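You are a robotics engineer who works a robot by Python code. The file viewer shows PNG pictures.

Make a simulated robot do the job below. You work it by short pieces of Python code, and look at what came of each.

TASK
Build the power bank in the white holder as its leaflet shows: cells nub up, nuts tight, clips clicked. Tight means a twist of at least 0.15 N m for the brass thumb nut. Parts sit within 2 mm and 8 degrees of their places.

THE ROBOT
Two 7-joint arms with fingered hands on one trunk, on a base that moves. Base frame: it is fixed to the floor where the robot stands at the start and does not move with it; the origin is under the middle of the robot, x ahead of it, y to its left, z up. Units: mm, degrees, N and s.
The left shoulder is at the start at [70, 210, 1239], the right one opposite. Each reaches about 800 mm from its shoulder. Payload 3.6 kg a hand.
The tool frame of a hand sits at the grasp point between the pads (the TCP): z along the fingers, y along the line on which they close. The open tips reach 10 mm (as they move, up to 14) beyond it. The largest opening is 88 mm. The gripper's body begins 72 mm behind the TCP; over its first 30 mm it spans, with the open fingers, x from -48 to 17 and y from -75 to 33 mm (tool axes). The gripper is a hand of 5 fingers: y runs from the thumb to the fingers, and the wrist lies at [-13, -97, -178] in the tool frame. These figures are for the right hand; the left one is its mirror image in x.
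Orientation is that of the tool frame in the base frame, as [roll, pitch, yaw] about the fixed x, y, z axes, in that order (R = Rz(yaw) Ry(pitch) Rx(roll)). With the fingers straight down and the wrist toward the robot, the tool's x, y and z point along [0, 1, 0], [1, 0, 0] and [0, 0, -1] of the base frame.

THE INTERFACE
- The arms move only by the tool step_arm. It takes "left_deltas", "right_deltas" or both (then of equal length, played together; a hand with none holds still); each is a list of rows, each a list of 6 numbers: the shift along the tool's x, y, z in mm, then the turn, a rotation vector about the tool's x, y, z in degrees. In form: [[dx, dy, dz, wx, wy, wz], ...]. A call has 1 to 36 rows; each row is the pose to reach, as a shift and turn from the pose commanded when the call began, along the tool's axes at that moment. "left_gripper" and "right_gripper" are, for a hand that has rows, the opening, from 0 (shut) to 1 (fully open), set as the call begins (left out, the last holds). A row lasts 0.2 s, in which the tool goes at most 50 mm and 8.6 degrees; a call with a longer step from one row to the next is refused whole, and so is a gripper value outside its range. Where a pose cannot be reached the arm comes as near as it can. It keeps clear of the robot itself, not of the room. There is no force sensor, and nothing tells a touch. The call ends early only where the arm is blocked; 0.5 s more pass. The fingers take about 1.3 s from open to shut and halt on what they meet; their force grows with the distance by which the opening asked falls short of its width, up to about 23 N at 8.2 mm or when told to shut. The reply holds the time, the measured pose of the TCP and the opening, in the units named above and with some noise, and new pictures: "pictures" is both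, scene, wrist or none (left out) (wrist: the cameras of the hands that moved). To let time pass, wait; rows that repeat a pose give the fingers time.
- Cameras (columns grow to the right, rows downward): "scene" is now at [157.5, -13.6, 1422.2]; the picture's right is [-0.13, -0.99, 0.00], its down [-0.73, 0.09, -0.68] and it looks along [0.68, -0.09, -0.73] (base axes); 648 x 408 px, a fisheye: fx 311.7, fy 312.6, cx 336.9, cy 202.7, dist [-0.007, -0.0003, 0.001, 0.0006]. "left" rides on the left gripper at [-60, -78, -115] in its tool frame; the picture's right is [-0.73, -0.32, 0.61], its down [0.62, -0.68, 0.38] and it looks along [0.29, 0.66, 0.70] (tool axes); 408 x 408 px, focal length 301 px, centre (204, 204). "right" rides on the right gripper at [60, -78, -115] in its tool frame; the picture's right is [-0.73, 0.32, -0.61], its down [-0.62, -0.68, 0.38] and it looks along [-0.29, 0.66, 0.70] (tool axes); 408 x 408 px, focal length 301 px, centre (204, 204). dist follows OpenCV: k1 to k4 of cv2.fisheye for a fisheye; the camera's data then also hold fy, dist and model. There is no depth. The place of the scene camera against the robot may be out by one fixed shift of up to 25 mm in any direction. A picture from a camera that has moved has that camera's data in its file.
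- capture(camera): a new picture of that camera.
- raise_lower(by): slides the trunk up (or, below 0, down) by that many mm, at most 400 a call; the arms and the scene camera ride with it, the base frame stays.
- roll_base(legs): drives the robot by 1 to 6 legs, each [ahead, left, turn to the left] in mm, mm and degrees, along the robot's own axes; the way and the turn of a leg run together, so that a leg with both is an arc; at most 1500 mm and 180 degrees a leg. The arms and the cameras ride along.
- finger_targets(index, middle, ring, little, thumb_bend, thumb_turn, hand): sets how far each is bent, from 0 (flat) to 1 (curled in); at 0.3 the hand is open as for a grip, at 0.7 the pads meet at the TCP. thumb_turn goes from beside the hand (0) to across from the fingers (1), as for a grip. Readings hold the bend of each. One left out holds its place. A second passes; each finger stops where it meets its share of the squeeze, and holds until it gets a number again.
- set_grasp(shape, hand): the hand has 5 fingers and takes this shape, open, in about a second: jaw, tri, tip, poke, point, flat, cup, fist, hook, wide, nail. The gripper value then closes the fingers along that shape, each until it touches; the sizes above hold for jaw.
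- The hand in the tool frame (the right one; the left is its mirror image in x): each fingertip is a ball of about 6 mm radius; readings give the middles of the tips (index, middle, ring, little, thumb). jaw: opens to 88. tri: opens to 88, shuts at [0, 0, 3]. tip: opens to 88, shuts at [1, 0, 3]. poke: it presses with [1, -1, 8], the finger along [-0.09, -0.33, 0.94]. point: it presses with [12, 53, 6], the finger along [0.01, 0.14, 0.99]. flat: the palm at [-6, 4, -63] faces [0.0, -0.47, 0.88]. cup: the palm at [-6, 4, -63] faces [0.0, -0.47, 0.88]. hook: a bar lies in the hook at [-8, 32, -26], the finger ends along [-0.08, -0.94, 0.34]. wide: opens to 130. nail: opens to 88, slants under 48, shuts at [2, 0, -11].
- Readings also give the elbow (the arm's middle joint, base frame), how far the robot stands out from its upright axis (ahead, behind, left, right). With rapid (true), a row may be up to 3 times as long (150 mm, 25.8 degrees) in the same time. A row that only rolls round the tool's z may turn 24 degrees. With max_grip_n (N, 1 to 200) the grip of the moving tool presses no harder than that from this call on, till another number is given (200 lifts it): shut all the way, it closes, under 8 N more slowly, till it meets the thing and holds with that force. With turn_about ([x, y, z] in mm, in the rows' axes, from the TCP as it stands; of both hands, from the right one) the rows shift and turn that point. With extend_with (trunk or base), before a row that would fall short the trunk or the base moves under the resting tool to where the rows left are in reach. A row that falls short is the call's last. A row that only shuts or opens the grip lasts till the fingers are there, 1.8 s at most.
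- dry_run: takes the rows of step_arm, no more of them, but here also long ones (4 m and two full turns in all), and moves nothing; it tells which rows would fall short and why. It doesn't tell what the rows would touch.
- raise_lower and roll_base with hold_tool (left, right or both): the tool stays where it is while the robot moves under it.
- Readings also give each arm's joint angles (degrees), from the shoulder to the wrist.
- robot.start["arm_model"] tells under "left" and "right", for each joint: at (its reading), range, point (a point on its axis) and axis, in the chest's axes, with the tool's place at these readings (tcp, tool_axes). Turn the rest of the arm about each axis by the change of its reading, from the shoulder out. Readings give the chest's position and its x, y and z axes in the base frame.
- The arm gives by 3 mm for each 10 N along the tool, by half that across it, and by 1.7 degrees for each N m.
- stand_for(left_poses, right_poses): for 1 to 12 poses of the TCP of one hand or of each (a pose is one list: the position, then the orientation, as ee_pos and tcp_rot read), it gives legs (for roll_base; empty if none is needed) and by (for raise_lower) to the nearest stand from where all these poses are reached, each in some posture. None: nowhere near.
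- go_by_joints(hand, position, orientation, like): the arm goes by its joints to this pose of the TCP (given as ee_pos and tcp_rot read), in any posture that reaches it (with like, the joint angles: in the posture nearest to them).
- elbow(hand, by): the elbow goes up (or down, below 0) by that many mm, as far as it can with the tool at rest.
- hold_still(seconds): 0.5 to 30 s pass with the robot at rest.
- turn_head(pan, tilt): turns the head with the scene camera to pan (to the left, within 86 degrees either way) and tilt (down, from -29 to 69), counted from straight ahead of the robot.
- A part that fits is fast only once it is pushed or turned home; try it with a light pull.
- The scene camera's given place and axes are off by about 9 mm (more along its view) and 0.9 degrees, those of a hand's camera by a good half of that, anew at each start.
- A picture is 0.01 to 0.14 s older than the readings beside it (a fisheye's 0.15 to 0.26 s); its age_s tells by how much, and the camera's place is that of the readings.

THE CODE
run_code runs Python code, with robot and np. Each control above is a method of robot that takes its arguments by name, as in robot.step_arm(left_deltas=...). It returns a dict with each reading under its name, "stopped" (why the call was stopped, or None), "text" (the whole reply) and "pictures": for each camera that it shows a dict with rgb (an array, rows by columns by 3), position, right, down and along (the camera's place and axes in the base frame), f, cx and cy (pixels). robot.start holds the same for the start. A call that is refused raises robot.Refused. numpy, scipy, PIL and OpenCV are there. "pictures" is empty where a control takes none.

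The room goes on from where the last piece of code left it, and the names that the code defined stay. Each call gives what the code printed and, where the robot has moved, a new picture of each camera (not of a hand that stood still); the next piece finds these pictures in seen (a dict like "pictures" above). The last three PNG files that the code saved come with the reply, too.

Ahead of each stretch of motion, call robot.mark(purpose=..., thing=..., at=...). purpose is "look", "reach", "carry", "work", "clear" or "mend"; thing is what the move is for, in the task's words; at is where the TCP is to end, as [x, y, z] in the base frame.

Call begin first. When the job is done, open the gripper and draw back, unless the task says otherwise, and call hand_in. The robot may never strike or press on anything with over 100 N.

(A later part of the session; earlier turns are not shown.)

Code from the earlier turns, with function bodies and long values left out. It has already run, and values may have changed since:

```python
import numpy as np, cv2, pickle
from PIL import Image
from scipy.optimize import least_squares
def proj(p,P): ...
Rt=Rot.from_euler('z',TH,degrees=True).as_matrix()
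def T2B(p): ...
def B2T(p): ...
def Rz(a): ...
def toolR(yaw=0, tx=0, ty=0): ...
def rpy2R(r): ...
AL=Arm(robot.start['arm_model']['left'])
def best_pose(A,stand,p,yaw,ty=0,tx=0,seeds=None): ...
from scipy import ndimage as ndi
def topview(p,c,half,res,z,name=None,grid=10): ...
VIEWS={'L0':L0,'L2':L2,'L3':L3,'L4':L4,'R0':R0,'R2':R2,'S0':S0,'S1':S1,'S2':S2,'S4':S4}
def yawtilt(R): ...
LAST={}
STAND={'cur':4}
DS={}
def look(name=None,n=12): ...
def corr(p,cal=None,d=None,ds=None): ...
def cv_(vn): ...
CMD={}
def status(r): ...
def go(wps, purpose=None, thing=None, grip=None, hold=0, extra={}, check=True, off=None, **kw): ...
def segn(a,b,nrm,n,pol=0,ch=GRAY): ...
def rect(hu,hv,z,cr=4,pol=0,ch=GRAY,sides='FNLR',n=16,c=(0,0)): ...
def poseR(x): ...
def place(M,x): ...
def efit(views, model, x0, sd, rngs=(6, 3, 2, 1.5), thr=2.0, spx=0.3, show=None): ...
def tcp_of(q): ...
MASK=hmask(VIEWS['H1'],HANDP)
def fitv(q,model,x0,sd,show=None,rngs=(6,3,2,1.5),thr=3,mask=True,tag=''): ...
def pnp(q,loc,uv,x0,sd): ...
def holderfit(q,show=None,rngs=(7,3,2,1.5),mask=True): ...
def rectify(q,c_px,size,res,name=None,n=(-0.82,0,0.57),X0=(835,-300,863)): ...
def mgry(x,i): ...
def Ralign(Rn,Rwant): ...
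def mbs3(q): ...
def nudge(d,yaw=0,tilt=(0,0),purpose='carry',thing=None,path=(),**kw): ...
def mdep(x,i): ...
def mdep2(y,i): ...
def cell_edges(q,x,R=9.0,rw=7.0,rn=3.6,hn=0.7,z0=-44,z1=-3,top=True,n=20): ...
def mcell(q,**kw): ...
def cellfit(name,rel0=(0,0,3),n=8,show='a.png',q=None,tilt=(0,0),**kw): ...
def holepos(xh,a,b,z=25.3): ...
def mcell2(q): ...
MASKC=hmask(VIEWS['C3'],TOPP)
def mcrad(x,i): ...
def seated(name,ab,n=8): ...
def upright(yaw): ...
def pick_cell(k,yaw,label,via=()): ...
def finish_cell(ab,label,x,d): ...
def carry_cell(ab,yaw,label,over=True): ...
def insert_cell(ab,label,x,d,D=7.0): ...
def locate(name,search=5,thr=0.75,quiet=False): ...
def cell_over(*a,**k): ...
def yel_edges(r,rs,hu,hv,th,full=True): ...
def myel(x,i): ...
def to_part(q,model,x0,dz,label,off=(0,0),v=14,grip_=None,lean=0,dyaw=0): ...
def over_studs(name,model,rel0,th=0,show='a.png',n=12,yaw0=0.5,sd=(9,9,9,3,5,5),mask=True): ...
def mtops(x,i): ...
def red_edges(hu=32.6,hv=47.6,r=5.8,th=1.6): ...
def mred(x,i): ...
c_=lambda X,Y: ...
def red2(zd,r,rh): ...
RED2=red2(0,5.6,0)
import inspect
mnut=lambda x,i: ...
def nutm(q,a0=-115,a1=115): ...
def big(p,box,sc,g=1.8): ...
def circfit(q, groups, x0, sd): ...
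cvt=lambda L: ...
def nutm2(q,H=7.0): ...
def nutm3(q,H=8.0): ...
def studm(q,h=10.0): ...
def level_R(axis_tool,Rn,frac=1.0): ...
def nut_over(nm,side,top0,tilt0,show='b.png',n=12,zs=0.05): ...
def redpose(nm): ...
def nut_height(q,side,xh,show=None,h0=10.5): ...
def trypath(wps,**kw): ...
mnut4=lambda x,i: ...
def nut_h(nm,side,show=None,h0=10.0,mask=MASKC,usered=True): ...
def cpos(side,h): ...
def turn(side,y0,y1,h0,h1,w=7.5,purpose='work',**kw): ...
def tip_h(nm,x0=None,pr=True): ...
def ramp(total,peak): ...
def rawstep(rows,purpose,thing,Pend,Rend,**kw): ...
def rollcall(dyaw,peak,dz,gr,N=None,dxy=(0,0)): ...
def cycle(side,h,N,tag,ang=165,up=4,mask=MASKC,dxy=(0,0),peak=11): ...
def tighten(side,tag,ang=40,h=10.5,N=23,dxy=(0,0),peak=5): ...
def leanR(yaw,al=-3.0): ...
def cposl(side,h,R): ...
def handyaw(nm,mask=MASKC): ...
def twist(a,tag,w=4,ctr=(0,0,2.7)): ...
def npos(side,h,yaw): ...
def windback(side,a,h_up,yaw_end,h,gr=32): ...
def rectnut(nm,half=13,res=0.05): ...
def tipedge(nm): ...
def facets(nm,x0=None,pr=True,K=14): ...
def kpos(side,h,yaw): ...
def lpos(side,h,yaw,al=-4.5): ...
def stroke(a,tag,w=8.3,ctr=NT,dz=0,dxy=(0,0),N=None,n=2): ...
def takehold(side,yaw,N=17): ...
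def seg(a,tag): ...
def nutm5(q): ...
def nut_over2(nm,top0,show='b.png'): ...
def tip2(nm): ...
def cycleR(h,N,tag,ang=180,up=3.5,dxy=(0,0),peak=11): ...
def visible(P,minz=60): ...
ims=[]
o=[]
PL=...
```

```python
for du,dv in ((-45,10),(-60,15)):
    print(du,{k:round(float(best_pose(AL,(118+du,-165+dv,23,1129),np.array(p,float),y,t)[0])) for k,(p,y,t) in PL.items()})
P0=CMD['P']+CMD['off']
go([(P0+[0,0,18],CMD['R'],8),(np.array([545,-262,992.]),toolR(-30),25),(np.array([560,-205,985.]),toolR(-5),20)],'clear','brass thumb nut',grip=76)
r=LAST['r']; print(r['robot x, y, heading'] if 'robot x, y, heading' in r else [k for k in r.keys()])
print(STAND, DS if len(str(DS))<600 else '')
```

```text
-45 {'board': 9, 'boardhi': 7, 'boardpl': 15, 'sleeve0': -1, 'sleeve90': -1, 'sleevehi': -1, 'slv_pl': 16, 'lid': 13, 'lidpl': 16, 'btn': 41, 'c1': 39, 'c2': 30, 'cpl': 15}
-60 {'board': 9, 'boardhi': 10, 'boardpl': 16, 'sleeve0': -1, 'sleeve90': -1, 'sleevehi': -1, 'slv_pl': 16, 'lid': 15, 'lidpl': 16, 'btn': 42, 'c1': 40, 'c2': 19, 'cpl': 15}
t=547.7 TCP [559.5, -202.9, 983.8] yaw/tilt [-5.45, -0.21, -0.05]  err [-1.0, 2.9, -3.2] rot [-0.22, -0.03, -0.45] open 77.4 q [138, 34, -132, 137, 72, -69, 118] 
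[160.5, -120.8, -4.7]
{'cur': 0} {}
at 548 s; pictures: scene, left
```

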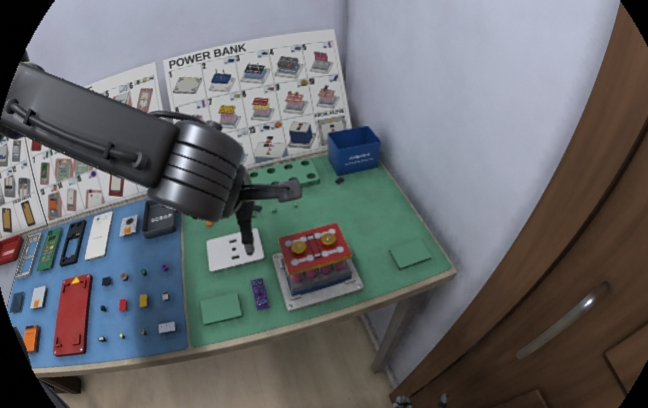

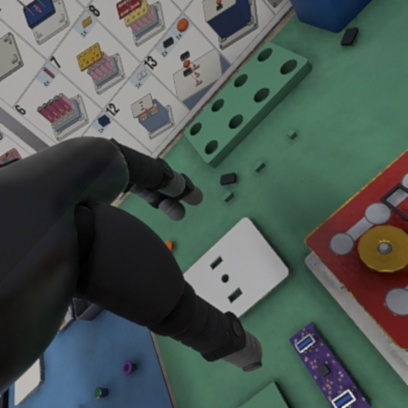

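```python
def roll(du,dv,purpose,thing,dturn=0):
    r0=LAST['r']; x0,y0,h0=r0['robot x, y, heading']; db=T2B(np.array([du,dv,0.])); c,s=np.cos(np.radians(h0)),np.sin(np.radians(h0))
    leg=[float(db[0]*c+db[1]*s),float(-db[0]*s+db[1]*c),float(dturn)]; p0=np.array(r0['left_ee_pos']); R0=rpy2R(r0['left_tcp_rot'])
    robot.mark(purpose=purpose,thing=thing,at=(p0+db).round(1).tolist())
    r=robot.roll_base(legs=[leg]); print(leg,r['stopped'],r['robot x, y, heading'],r['chest position'])
    x1,y1,h1=r['robot x, y, heading']; Q=Rz(h1-h0)
    CMD['P']=B2T(np.array([x1,y1,0])+Q@(T2B(CMD['P'])-np.array([x0,y0,0]))); CMD['R']=Q@CMD['R']; status(r); return r
r=roll(-45,10,'reach','purple board')
p=look('U0',12); q=corr(p); xh=holderfit(q)
Image.fromarray(big(q,(0,0,408,408),2,1.3)).save('a.png')
```

```text
[-45.373274448774275, -8.140391010031875, 0.0] None [112.2, -122.3, -4.9] [112.7, -125.6, 1130.2]
t=549.0 TCP [511.5, -191.7, 985.3] yaw/tilt [-5.35, -0.02, -0.17]  err [-2.5, 2.2, -1.7] rot [-0.03, -0.17, -0.15] open 77.3 q [138, 34, -132, 137, 72, -69, 118] 
holder pose [521.64, -290.47, 871.11, 0.48] n 62/75 mad 0.14 sd [0.11, 0.04, 0.26] | rel TCP [10.14, -98.8, -114.2] hand yaw [-5.35, -0.02, -0.17]
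at 549 s; pictures: scene, right, left, a.png
```

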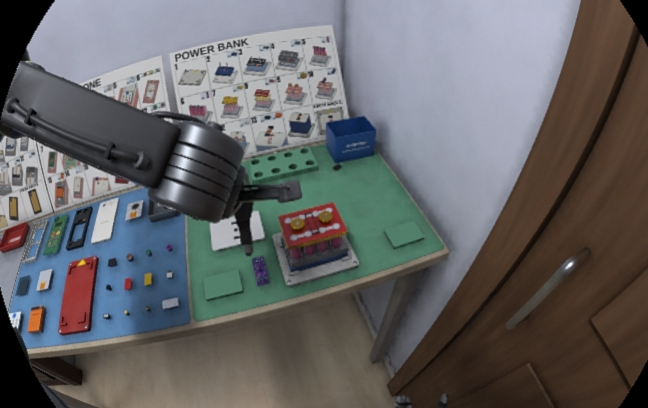

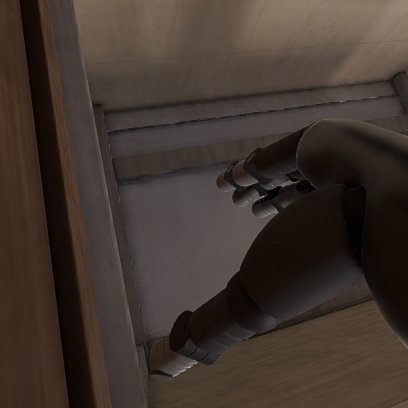

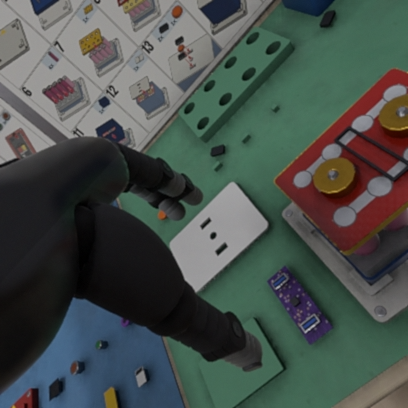

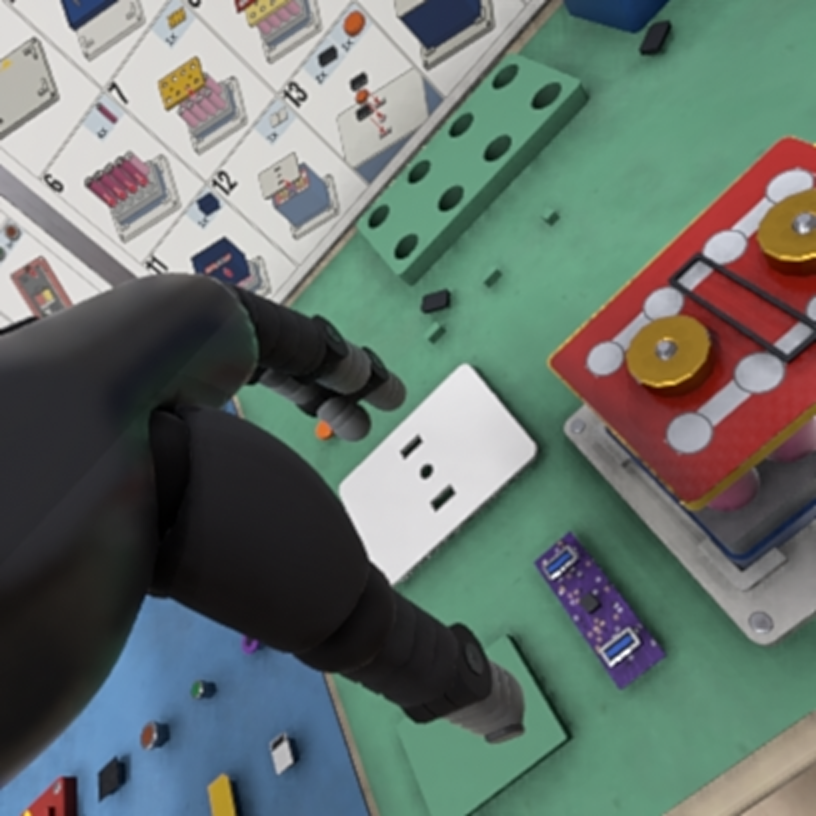

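```python
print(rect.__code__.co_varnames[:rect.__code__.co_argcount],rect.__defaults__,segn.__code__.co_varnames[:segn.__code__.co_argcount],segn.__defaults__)
def box_edges(c,hu,hv,z,pol,ch,n=(6,6),inset=1.0,camp=None,th=0):
    o=[]
    for s in (1,-1):
        zu=z-(th if camp is not None and s*(camp[0]-c[0])>hu else 0); zv=z-(th if camp is not None and s*(camp[1]-c[1])>hv else 0)
        if n[0]: o.append(segn((c[0]+s*hu,c[1]-hv+inset,zu),(c[0]+s*hu,c[1]+hv-inset,zu),(s,0,0),n[0],pol,ch))
        if n[1]: o.append(segn((c[0]-hu+inset,c[1]+s*hv,zv),(c[0]+hu-inset,c[1]+s*hv,zv),(0,s,0),n[1],pol,ch))
    return np.vstack(o)
PB=dict(hu=29,hv=10.1,us=19.2,zs=5.0)
def camloc(q,x): return poseR(x).T@(B2T(q['position'])-np.array(x[:3]))
def board_edges(q,x,hu,hv,us,zs,outline=(1,(0,1,0))):
    o=[box_edges((0,0),hu,hv,0,outline[0],outline[1],(8,22),1,camloc(q,x),1.6)]
    for s in (1,-1): o.append(box_edges((s*us,0),1.5,5.75,zs,-1,(-.3,0,.7),(7,2),0.7))
    return np.vstack(o)
vs=[dict(cv_(n_),mask=MASK) for n_ in ('K3','K7','N33','U0')]; vs[2]['mask']=None
def mpb(x,i):
    xx=np.r_[x[:4],0,0]; xx[:3]+=np.r_[0,0,0,x[8:]][3*i:3*i+3]; return place(board_edges(vs[i],xx,*x[4:8]),xx)
x,info=efit(vs,mpb,np.r_[510.4,-191.2,867.3,0,29,10.1,19.2,5,np.zeros(9)],np.r_[3,3,3,3,2,1,1,2,np.ones(9)*0.7],rngs=(5,3,2,1.5),thr=3,show='a.png'); print(x.round(2),info['inl'],info['n'],info['mad'])
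PB=dict(hu=x[4],hv=x[5],us=x[6],zs=x[7]); XP=np.r_[x[:4],0,0]
P0=CMD['P']+CMD['off']; T=XP[:3]+[0,0,7.5+25]
go([(T+[1,0,30],toolR(XP[3]),20),(T,toolR(XP[3]),8)],'reach','purple board',grip=72,v=22,hold=1)
p=look('U1',12); q=corr(p); mbrd=lambda q,ol=(1,(0,1,0)):(lambda x,i:place(board_edges(q,x,outline=ol,**PB),x))
x=fitv(q,mbrd(q),XP,[4,4,4,3,0,0],show='b.png',tag='board'); print(p['tips'][[0,1,4]].tolist())
```

```text
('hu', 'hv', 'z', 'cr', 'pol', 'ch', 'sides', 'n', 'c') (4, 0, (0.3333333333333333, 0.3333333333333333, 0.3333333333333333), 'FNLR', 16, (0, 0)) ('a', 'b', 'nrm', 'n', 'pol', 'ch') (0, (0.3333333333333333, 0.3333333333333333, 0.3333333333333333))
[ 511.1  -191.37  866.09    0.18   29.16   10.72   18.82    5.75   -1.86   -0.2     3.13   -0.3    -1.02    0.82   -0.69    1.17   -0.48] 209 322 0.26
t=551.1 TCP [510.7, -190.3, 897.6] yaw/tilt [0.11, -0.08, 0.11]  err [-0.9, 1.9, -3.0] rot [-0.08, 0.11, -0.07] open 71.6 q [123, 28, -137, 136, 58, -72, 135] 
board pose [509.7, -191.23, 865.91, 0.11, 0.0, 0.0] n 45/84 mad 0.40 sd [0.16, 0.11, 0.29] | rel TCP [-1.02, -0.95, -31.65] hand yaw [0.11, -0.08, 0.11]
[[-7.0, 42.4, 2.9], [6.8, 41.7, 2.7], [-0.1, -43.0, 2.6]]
at 551 s; pictures: scene, left, a.png, b.png
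```

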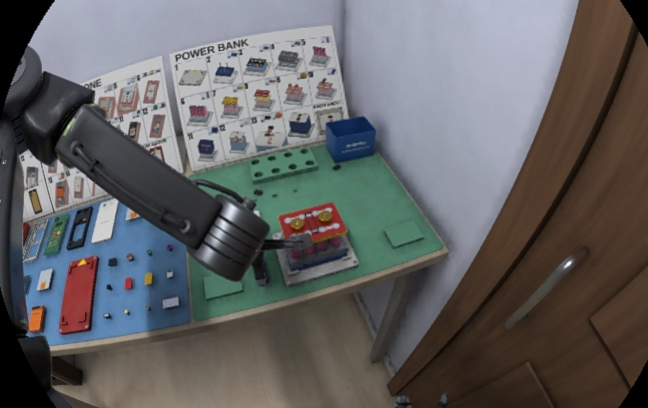

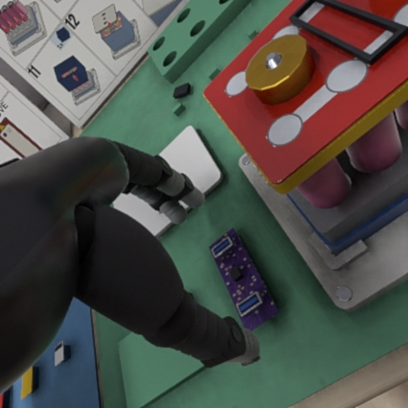

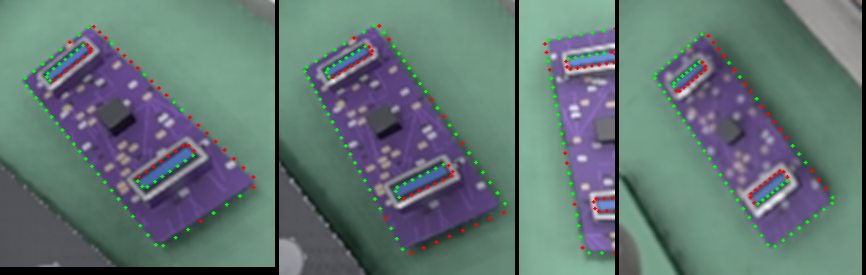

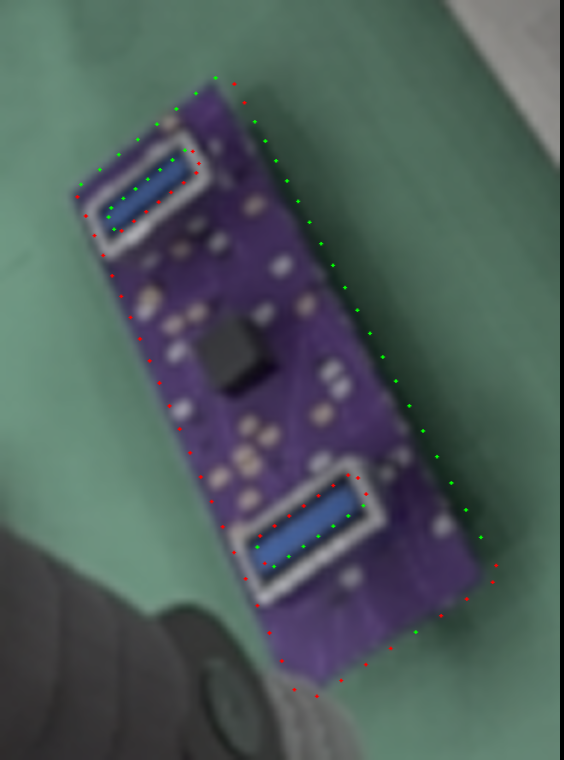

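```python
PUR=(-1,(0.4,-1,0.6))
def board_edges(q,x,hu,hv,us,zs,outline=PUR,tu=1.25,tv=5.6):
    o=[box_edges((0,0),hu,hv,0,outline[0],outline[1],(8,22),1,camloc(q,x),1.4)]
    for s in (1,-1): o.append(box_edges((s*us,0),tu,tv,zs,-1,(-.7,0,.7),(7,2),0.7))
    return np.vstack(o)
vs=[dict(cv_(n_),mask=MASK) for n_ in ('U1','K3','K7','N33')]; vs[3]['mask']=None
def mpb(x,i):
    xx=np.r_[x[:4],0,0]; xx[:3]+=np.r_[0,0,0,x[10:]][3*i:3*i+3]; return place(board_edges(vs[i],xx,*x[4:8],tu=x[8],tv=x[9]),xx)
x,info=efit(vs,mpb,np.r_[509.7,-191.0,866.8,0,29,10.1,19,5,1.25,5.6,np.zeros(9)],np.r_[3,3,3,3,2,1,1,2,.3,.3,np.ones(9)*1.0],rngs=(4,3,2,1.5),thr=3,show='a.png'); print(x.round(2),info['inl'],info['n'],info['mad'])
PB=dict(hu=x[4],hv=x[5],us=x[6],zs=x[7],tu=x[8],tv=x[9]); XP=np.r_[x[:4],0,0]
mbrd=lambda q,ol=PUR:(lambda x,i:place(board_edges(q,x,outline=ol,**PB),x))
x=fitv(q,mbrd(q),XP,[4,4,4,3,0,0],show='b.png',tag='board',rngs=(3,2,1.5))
```

```text
[ 509.55 -190.4   866.66    0.22   28.78   10.42   19.07    5.31    1.16    5.58    1.17   -0.68    0.37    1.15   -0.62    1.33    1.26   -1.37    1.29] 327 328 0.13
board pose [509.62, -190.34, 866.54, 0.14, 0.0, 0.0] n 86/87 mad 0.10 sd [0.1, 0.08, 0.2] | rel TCP [-1.1, -0.06, -31.03] hand yaw [0.11, -0.08, 0.11]
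at 551 s; pictures: a.png, b.png
```

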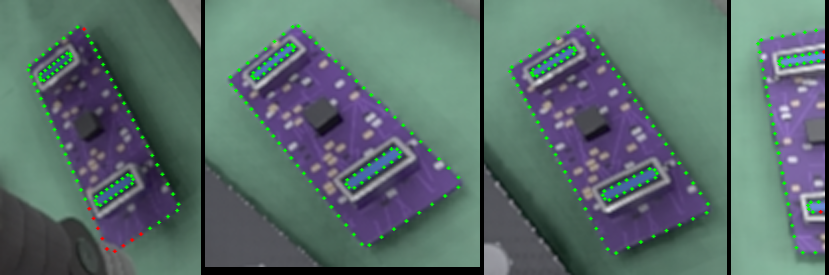

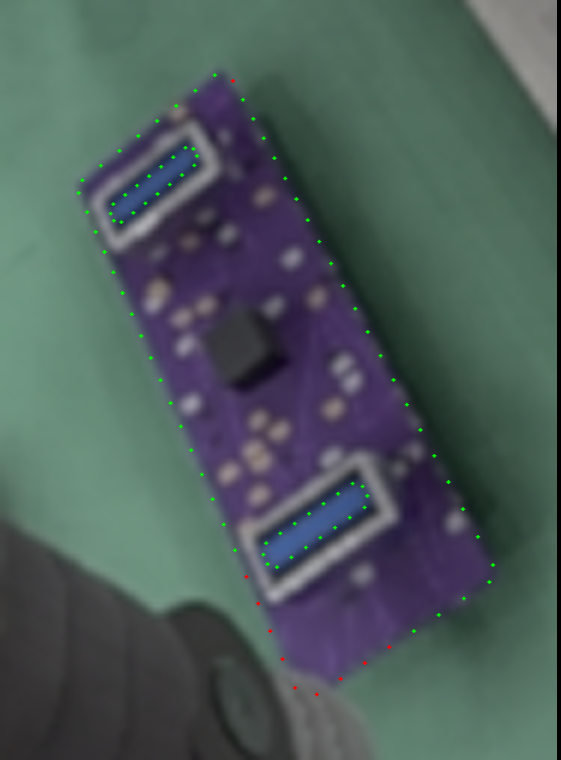

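```python
XP=x.copy(); Pn,Rn=tcp_of(q); d=x[:3]+[0.5,0,7.6]-Pn; P0=CMD['P']+CMD['off']; Rg=Ralign(Rn,toolR(x[3]))
go([(P0+d*[1,1,0.5],Rg),(P0+d+[0,0,3],Rg,7),(P0+d,Rg,2.5)],'reach','purple board',v=8,grip=68,hold=1)
p=look('U2',8); q=corr(p); x=fitv(q,mbrd(q),XP,[4,4,4,3,0,0],show='a.png',tag='board',rngs=(4,3,2,1.5)); print(p['tips'][[0,1,4]].tolist())
Pn,Rn=tcp_of(q); d=x[:3]+[0.5,0,7.6]-Pn; print(d)
if np.abs(d).max()<2.5:
    nudge(d*0.7,purpose='reach',thing='purple board',grip=0,hold=4,extra={'max_grip_n':9})
    p=look('U3',8); q=corr(p); x=fitv(q,mbrd(q),x,[4,4,4,3,5,5],show='b.png',tag='board',rngs=(4,3,2,1.5),mask=MASKC); print(p['tips'][[0,1,4]].tolist())
```

```text
t=552.4 TCP [509.4, -190.9, 875.7] yaw/tilt [0.15, -0.2, -0.14]  err [-1.6, 1.3, -1.5] rot [-0.27, -0.03, -0.06] open 67.2 q [120, 26, -139, 135, 54, -72, 139] 
board pose [509.69, -190.23, 866.91, 0.3, 0.0, 0.0] n 81/82 mad 0.15 sd [0.11, 0.08, 0.17] | rel TCP [0.24, 0.72, -8.77] hand yaw [0.15, -0.2, -0.14]
[[-6.5, 40.2, 3.4], [8.1, 39.8, 3.4], [-0.1, -39.5, 3.0]]
[ 0.74140461  0.72392851 -1.17151698]
t=554.1 TCP [511.6, -191.8, 875.4] yaw/tilt [-0.0, -0.23, -0.3]  err [0.1, -0.1, -1.0] rot [-0.31, -0.18, -0.21] open 45.6 q [120, 26, -139, 135, 54, -72, 139] 
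board pose [510.92, -190.22, 867.41, 0.41, -0.13, 0.35] n 1/1 mad 0.00 sd [1.76, 4.0, 3.72] | rel TCP [-0.71, 1.57, -7.95] hand yaw [-0.0, -0.23, -0.3]
[[-7.2, 27.8, 2.7], [8.3, 28.6, 3.4], [0.1, -29.2, 3.2]]
at 554 s; pictures: scene, left, a.png, b.png
```

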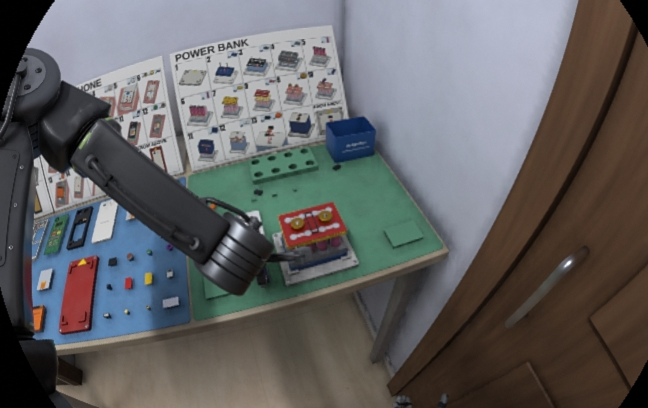

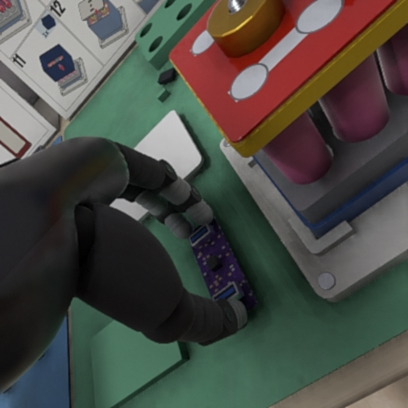

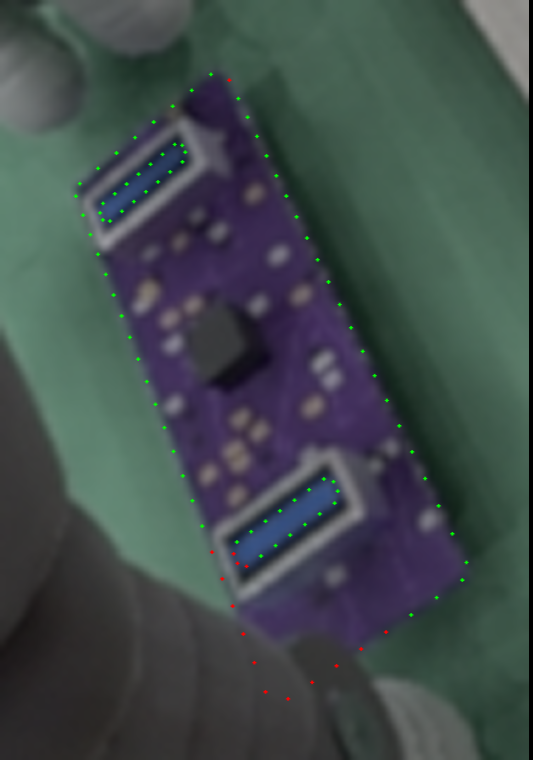

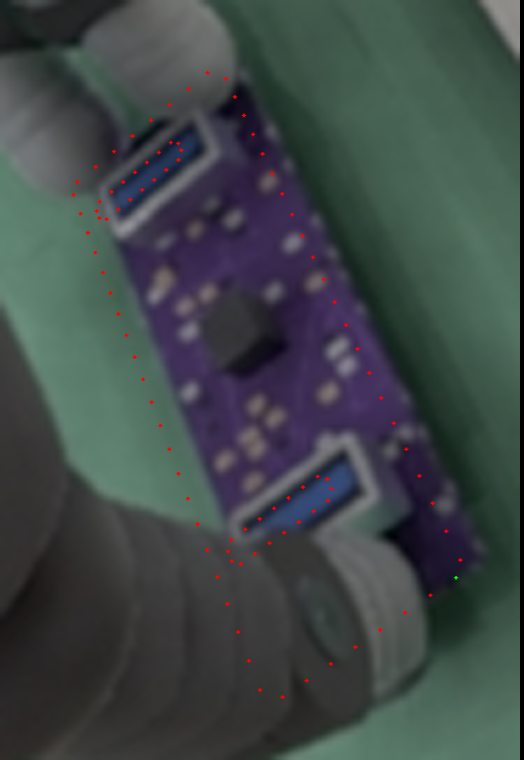

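```python
MASKB=MASK.copy().astype(np.uint8)
cv2.fillPoly(MASKB,[np.array([(150,290),(205,298),(232,296),(246,303),(250,335),(150,360)])],1); cv2.fillPoly(MASKB,[np.array([(150,180),(205,195),(216,212),(208,225),(190,232),(185,242),(160,236)])],1); MASKB=MASKB.astype(bool)
x=fitv(q,mbrd(q),x,[4,4,4,3,5,5],tag='board',rngs=(6,3,2,1.5),mask=MASKB)
nudge([0,0,18],purpose='carry',thing='purple board',v=6)
p=look('U4',10); q=corr(p); Pn,Rn=tcp_of(q); x=fitv(q,mbrd(q),np.r_[Pn+[0,0,-9],0.3,0,0],[4,4,4,3,5,5],show='b.png',tag='board',rngs=(6,3,2,1.5),mask=MASKB); print(p['tips'][[0,1,4]].tolist())
```

```text
board pose [511.7, -191.71, 865.69, 0.11, -1.05, -0.5] n 66/66 mad 0.13 sd [0.35, 0.23, 0.51] | rel TCP [0.07, 0.07, -9.67] hand yaw [-0.0, -0.23, -0.3]
t=555.4 TCP [511.1, -192.0, 891.2] yaw/tilt [0.06, -0.2, -0.27]  err [-0.4, -0.3, -3.2] rot [-0.27, -0.16, -0.15] open 41.5 q [122, 27, -138, 136, 57, -72, 137] 
board pose [511.85, -190.8, 880.11, -0.71, -1.75, -2.14] n 64/65 mad 0.10 sd [0.38, 0.25, 0.55] | rel TCP [0.77, 1.21, -11.06] hand yaw [0.06, -0.2, -0.27]
[[-7.3, 26.0, 2.1], [7.0, 28.0, 3.0], [-0.4, -28.1, 3.0]]
at 555 s; pictures: scene, left, b.png
```

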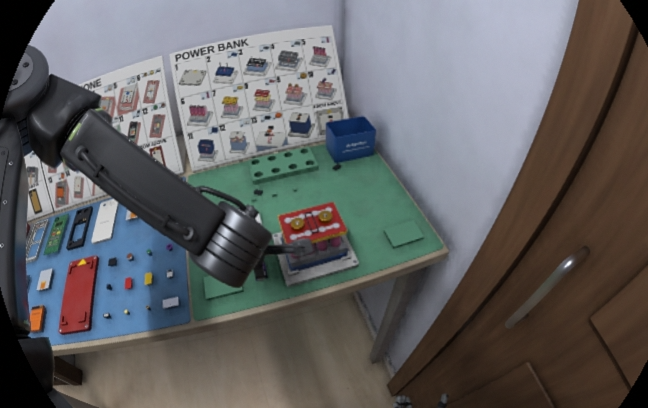

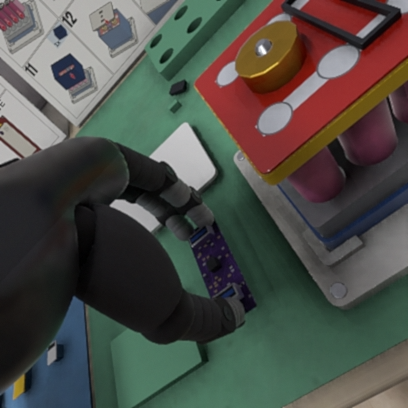

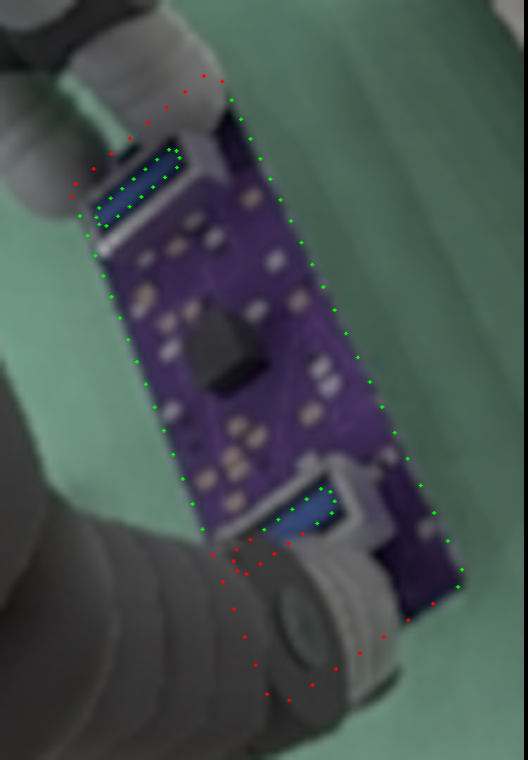

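```python
r=robot.hold_still(seconds=2.5); status(r)
p=look('U5',10); q=corr(p); Pn,Rn=tcp_of(q); x=fitv(q,mbrd(q),np.r_[Pn+[0.7,1.2,-11],-0.7,0,0],[4,4,4,3,5,5],show='b.png',tag='board',rngs=(6,3,2,1.5),mask=MASKB); print(p['tips'][[0,1,4]].tolist())
a=np.asarray(VIEWS['U4']['rgb'],float); b=np.asarray(p['rgb'],float)
Image.fromarray(np.hstack([big(VIEWS[n],(160,190,275,340),4,1.8) for n in ('U3','U4','U5')])).save('a.png')
```

```text
t=557.9 TCP [511.1, -192.0, 891.2] yaw/tilt [0.06, -0.19, -0.28]  err [-0.4, -0.3, -3.2] rot [-0.27, -0.16, -0.16] open 41.5 q [122, 27, -138, 136, 57, -72, 137] 
board pose [511.99, -190.73, 879.92, -0.66, -1.54, -2.23] n 64/65 mad 0.12 sd [0.42, 0.27, 0.6] | rel TCP [0.89, 1.28, -11.25] hand yaw [0.06, -0.19, -0.28]
[[-7.3, 26.0, 2.1], [7.0, 28.0, 3.0], [-0.4, -28.1, 3.0]]
at 558 s; pictures: scene, b.png, a.png
```

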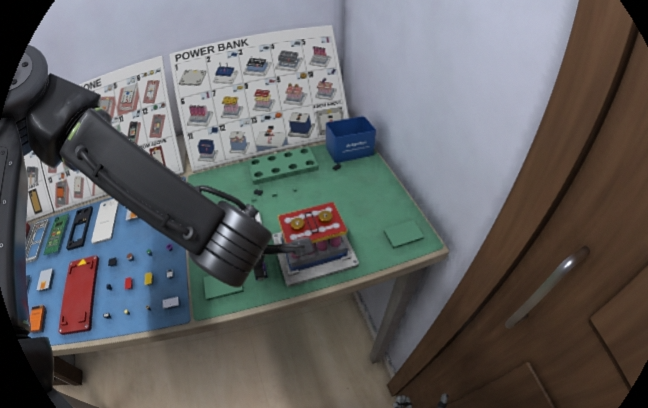

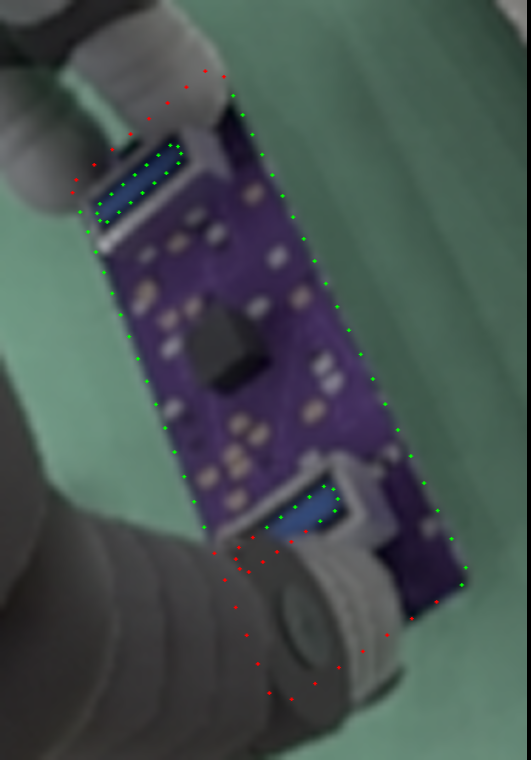

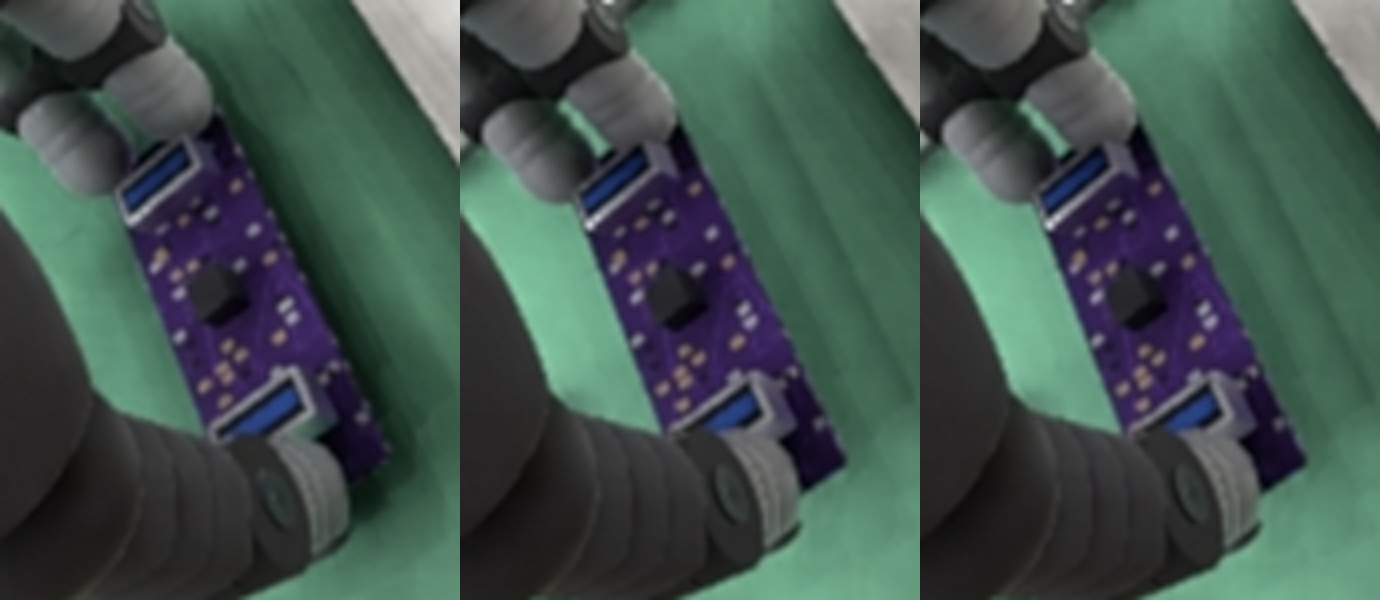

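```python
BR=Rn.T@T2B(x[:3]-Pn); BRr=Rn.T@Rt@poseR(x); print(BR)
P0=CMD['P']+CMD['off']; R0=CMD['R']
Rwant=Rt@poseR(np.r_[0,0,0,0.7,0,0])@BRr.T; Rg=Rwant@Rn.T@R0; print(yawtilt(Rg))
T=np.array([522.2,-291.0,941.6+5+14])-B2T(Rwant@BR)+[0.6,-0.6,0.5]
go([(P0+[0,2,50],R0,25),(np.array([514,-215,980.]),Rg,25),(np.array([520,-270,985.]),Rg,20),(T+[0,0,5],Rg,8),(T,Rg,3)],'carry','purple board',v=25,hold=1)
def board_over(nm,show='b.png',n=12):
    p=look(nm,n) if n else VIEWS[nm]; q=corr(p); Pn,Rn=tcp_of(q); xh=holderfit(q,mask=MASKB)
    xr=fitv(q,lambda x,i:place(RED2,x),np.r_[xh[:3]+[-.3,0.2,71.1],0.7,0,0],[3,3,3,2,.5,.5],mask=MASKB,tag='red',show='c.png')
    x=fitv(q,mbrd(q,(-1,(-.5,0,.8))),np.r_[Pn+B2T(Rn@BR),0.7,0,0],[2,2,1,3,3,3],show=show,tag='board',rngs=(4,3,2,1.5),mask=MASKB)
    d=poseR(xr).T@(x[:3]-xr[:3]); print('  board - plate',d.round(2),'yaw %.2f'%(x[3]-xr[3]),'tilt',x[4:].round(2),'tool',(Rn.T@T2B(x[:3]-Pn)).round(2),p['tips'][[0,1,4]].tolist())
    return x,xr,q,d
x,xr,q,d=board_over('U6')
```

```text
[ 1.32220504  0.83889411 11.25354565]
[1.59405837 1.65353182 2.09160612]
t=560.9 TCP [521.6, -293.2, 973.2] yaw/tilt [1.61, 1.76, 1.96]  err [-1.3, 0.8, -1.2] rot [0.11, -0.13, 0.01] open 40.8 q [130, 12, -127, 115, 85, -69, 121] 
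holder pose [521.85, -291.44, 871.26, 0.56] n 76/93 mad 0.11 sd [0.03, 0.04, 0.15] | rel TCP [0.24, 1.72, -101.93] hand yaw [1.61, 1.76, 1.96]
red pose [521.32, -291.07, 941.84, 0.73, -0.18, -0.39] n 58/66 mad 0.09 sd [0.16, 0.09, 0.31] | rel TCP [-0.29, 2.09, -31.35] hand yaw [1.61, 1.76, 1.96]
board pose [520.31, -292.65, 964.58, 0.94, 1.64, 1.44] n 50/59 mad 0.19 sd [0.33, 0.27, 0.52] | rel TCP [-1.31, 0.51, -8.61] hand yaw [1.61, 1.76, 1.96]
  board - plate [-0.88 -1.63 22.75] yaw 0.21 tilt [1.64 1.44] tool [ 0.28 -1.    8.66] [[-7.3, 26.0, 2.1], [7.0, 28.0, 3.0], [0.9, -28.0, 3.3]]
at 561 s; pictures: scene, left, c.png, b.png
```

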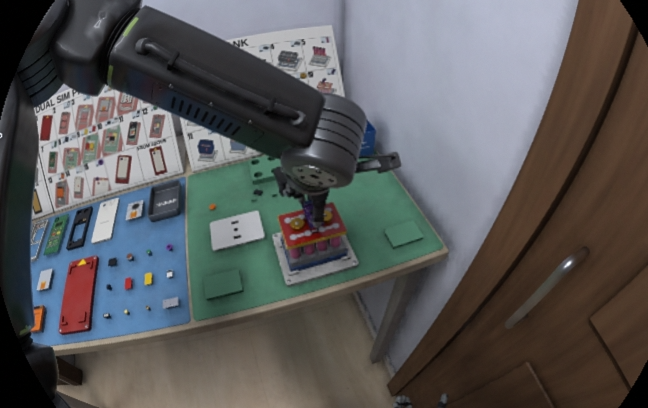

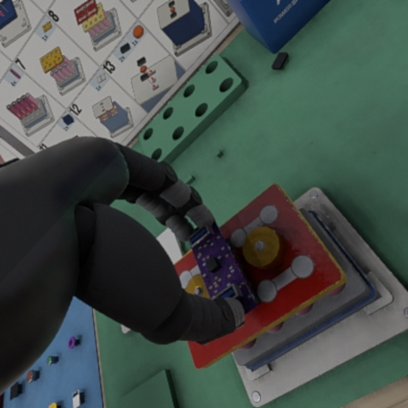

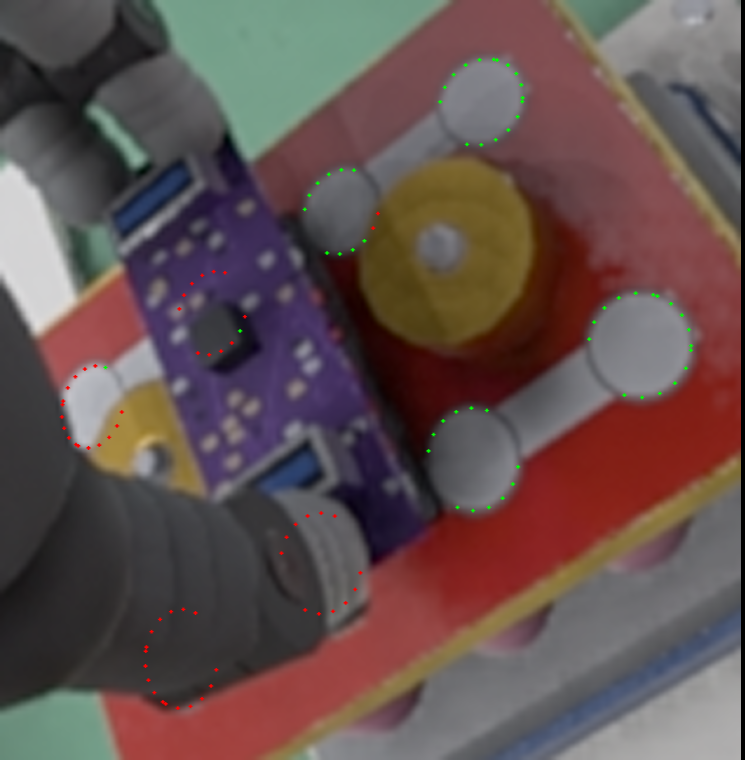

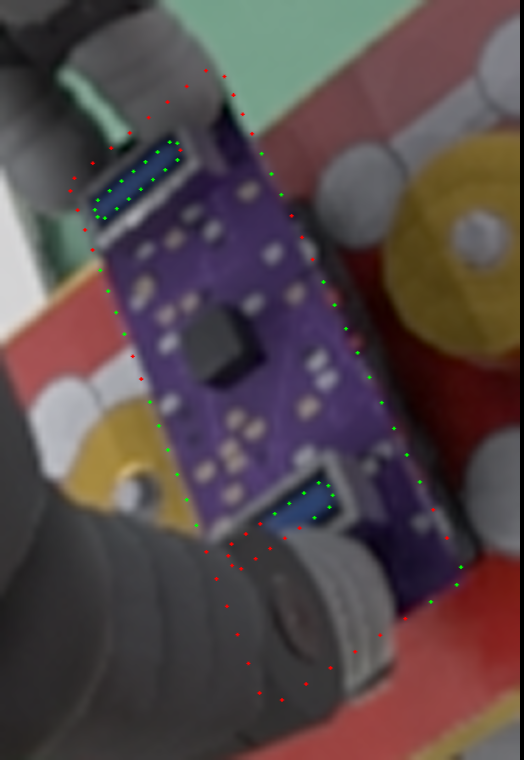

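```python
def sample(q,X,sig=0.7):
    U=proj(q,T2B(X)); g=np.asarray(q['rgb'],float).mean(2); g=ndi.gaussian_filter(g,sig)-ndi.gaussian_filter(g,4); return ndi.map_coordinates(g,[U[:,1],U[:,0]],order=1)
def texfit(qa,xa,qb,xb0,L,sd):
    A=sample(qa,L@poseR(xa).T+xa[:3]); A=(A-A.mean())/A.std(); sd=np.array(sd,float)
    def f(d):
        x=xb0+d; B=sample(qb,L@poseR(x).T+x[:3]); B=(B-B.mean())/B.std(); return np.r_[(A-B)*0.7,d/sd]
    s=least_squares(f,np.zeros(6),diff_step=None,x_scale=[.1,.1,.1,.3,.5,.5],jac=lambda d:np.stack([(f(d+e)-f(d-e))/(2*np.abs(e).sum()) for e in np.diag([.05,.05,.1,.1,.3,.3])],1))
    return xb0+s.x,1-np.mean((s.fun[:-6]/0.7)**2)/2
g=np.array([(a,b,0.) for a in np.arange(-24,14,0.35) for b in np.arange(-9.2,8.8,0.35)])
keep=~((g[:,0]>-4.5)&(g[:,0]<7)&(g[:,1]>-4.5)&(g[:,1]<6.5)); keep&=~((g[:,0]<-10.5)&(g[:,1]>-7.6)); LT=g[keep]
qa=cv_('U2'); xa=fitv(qa,mbrd(qa),XP,[4,4,4,3,0,0],tag='U2',rngs=(4,3,2,1.5))
for n_ in ('U1','U3','U4','U5','U6'):
    qb=cv_(n_); Pn,Rn=tcp_of(qb); x0=np.r_[Pn+B2T(Rn@([0,-1,31] if n_=='U1' else [0.85,0.05,10.2] if n_!='U3' else [0.07,0.07,9.67])),0.3 if n_!='U6' else 0.9,0,0]
    xb,cc=texfit(qa,xa,qb,x0,LT,[2,2,2,3,2,2]); print(n_,'ncc %.3f'%cc,'tool',(Rn.T@T2B(xb[:3]-Pn)).round(2),xb[3:].round(2))
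```

```text
U2 pose [509.69, -190.23, 866.91, 0.3, 0.0, 0.0] n 81/82 mad 0.15 sd [0.11, 0.08, 0.17] | rel TCP [0.24, 0.72, -8.77] hand yaw [0.15, -0.2, -0.14]
U1 ncc 0.978 tool [-0.1  -1.11 30.91] [0.63 0.34 0.31]
U3 ncc 0.990 tool [ 0.   -0.21  9.4 ] [ 0.55 -0.04  0.02]
U4 ncc 0.932 tool [ 0.64 -0.22  9.82] [-0.12 -0.88 -1.06]
U5 ncc 0.931 tool [ 0.64 -0.23  9.81] [-0.14 -0.88 -1.07]
U6 ncc 0.956 tool [ 0.58 -0.47  9.52] [0.92 0.28 0.89]
at 561 s; pictures: none, as the robot has not moved
```

```python
def board_over(nm,n=12,show='b.png',t0=(0.6,-0.4,9.6)):
    p=look(nm,n) if n else VIEWS[nm]; q=corr(p); Pn,Rn=tcp_of(q); xh=holderfit(q,mask=MASKB)
    xr=fitv(q,lambda x,i:place(RED2,x),np.r_[xh[:3]+[-.4,0.3,70.8],0.73,-0.1,-0.3],[1,1,.5,1,.1,.1],mask=MASKB,tag='red')
    x,cc=texfit(qa,xa,q,np.r_[Pn+B2T(Rn@np.array(t0)),0.8,0,0],LT,[2,2,2,3,2,2])
    d=x[:3]-xr[:3]; print('  ncc %.2f board - plate'%cc,d.round(2),'yaw %.2f'%(x[3]-xr[3]),'tilt',x[4:].round(2),'tool',(Rn.T@T2B(x[:3]-Pn)).round(2),p['tips'][[0,1,4]].tolist())
    if show: Image.fromarray(big(q,(150,180,330,350),5,1.6)).save(show)
    return x,xr,q,d
x,xr,q,d=board_over('U6',0,None)
Pn,Rn=tcp_of(q); dR=Rt@poseR(np.r_[0,0,0,xr[3],-0.1,0])@(Rt@poseR(x)).T; dd=xr[:3]+[0,0,9.6]-(Pn+B2T(dR@T2B(x[:3]-Pn))); print(dd)
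P0=CMD['P']+CMD['off']; Rg=dR@CMD['R']
go([(P0+dd*[1,1,0.35],Rg),(P0+dd,Rg,3)],'carry','purple board',v=4,hold=1)
x,xr,q,d=board_over('U7')
```

```text
holder pose [521.85, -291.44, 871.26, 0.56] n 76/93 mad 0.11 sd [0.03, 0.04, 0.15] | rel TCP [0.24, 1.72, -101.93] hand yaw [1.61, 1.76, 1.96]
red pose [521.29, -291.09, 941.96, 0.73, -0.1, -0.32] n 58/64 mad 0.07 sd [0.1, 0.06, 0.21] | rel TCP [-0.32, 2.06, -31.23] hand yaw [1.61, 1.76, 1.96]
  ncc 0.96 board - plate [-0.53 -1.24 21.81] yaw 0.19 tilt [0.27 0.92] tool [ 0.56 -0.5   9.47] [[-7.3, 26.0, 2.1], [7.0, 28.0, 3.0], [0.9, -28.0, 3.3]]
[  0.37093109   1.29653802 -12.1882368 ]
t=562.2 TCP [521.6, -291.1, 959.0] yaw/tilt [1.11, 1.26, 1.11]  err [-1.6, 1.6, -3.2] rot [-0.01, -0.07, -0.29] open 41.2 q [129, 12, -128, 116, 82, -68, 124] 
holder pose [521.12, -290.93, 869.75, 0.55] n 79/88 mad 0.08 sd [0.03, 0.04, 0.13] | rel TCP [-0.52, 0.14, -89.21] hand yaw [1.11, 1.26, 1.11]
red pose [520.72, -290.35, 940.45, 0.84, -0.11, -0.28] n 52/63 mad 0.12 sd [0.13, 0.06, 0.22] | rel TCP [-0.92, 0.72, -18.51] hand yaw [1.11, 1.26, 1.11]
  ncc 0.95 board - plate [ 0.12 -0.12  8.99] yaw 0.04 tilt [-0.11 -0.04] tool [ 0.41 -0.6   9.54] [[-7.3, 26.0, 2.1], [7.0, 27.7, 2.5], [0.3, -28.2, 3.2]]
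at 562 s; pictures: scene, left, b.png
```

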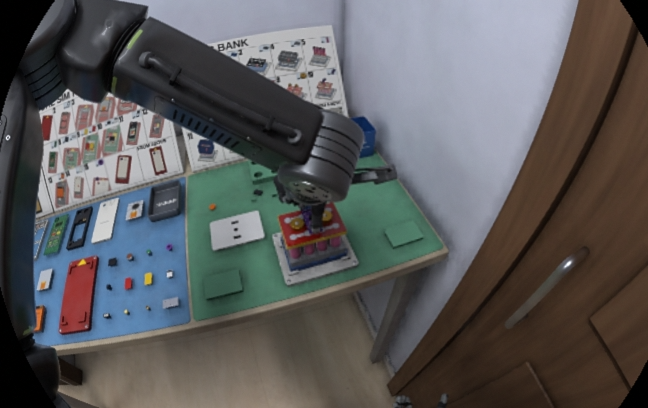

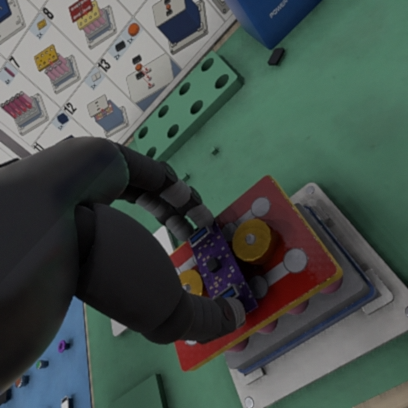

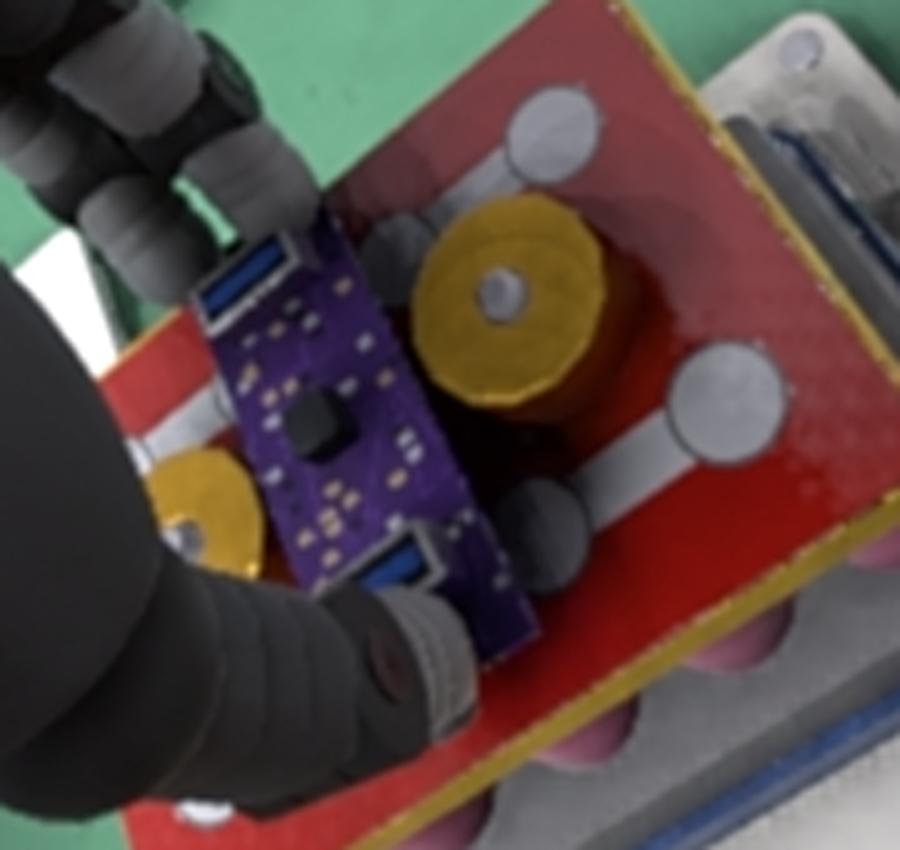

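```python
nudge([-0.1,0.1,-5.5],purpose='carry',thing='purple board',v=2,hold=1)
x,xr,q,d=board_over('U8')
```

```text
t=563.3 TCP [522.5, -292.1, 956.5] yaw/tilt [1.04, 1.24, 0.83]  err [-0.7, 0.5, -0.1] rot [-0.02, -0.35, -0.35] open 41.2 q [129, 11, -129, 116, 81, -68, 124] 
holder pose [521.91, -291.91, 870.71, 0.45] n 78/89 mad 0.10 sd [0.03, 0.04, 0.13] | rel TCP [-0.58, 0.17, -85.8] hand yaw [1.04, 1.24, 0.83]
red pose [521.4, -291.57, 941.63, 0.5, -0.09, -0.32] n 54/60 mad 0.14 sd [0.12, 0.06, 0.2] | rel TCP [-1.09, 0.51, -14.88] hand yaw [1.04, 1.24, 0.83]
  ncc 0.93 board - plate [0.65 0.46 5.22] yaw 0.36 tilt [-0.35 -0.18] tool [ 0.78 -0.29  9.69] [[-7.3, 26.0, 2.1], [7.0, 27.7, 2.5], [0.3, -28.2, 3.2]]
at 563 s; pictures: scene, left, b.png
```

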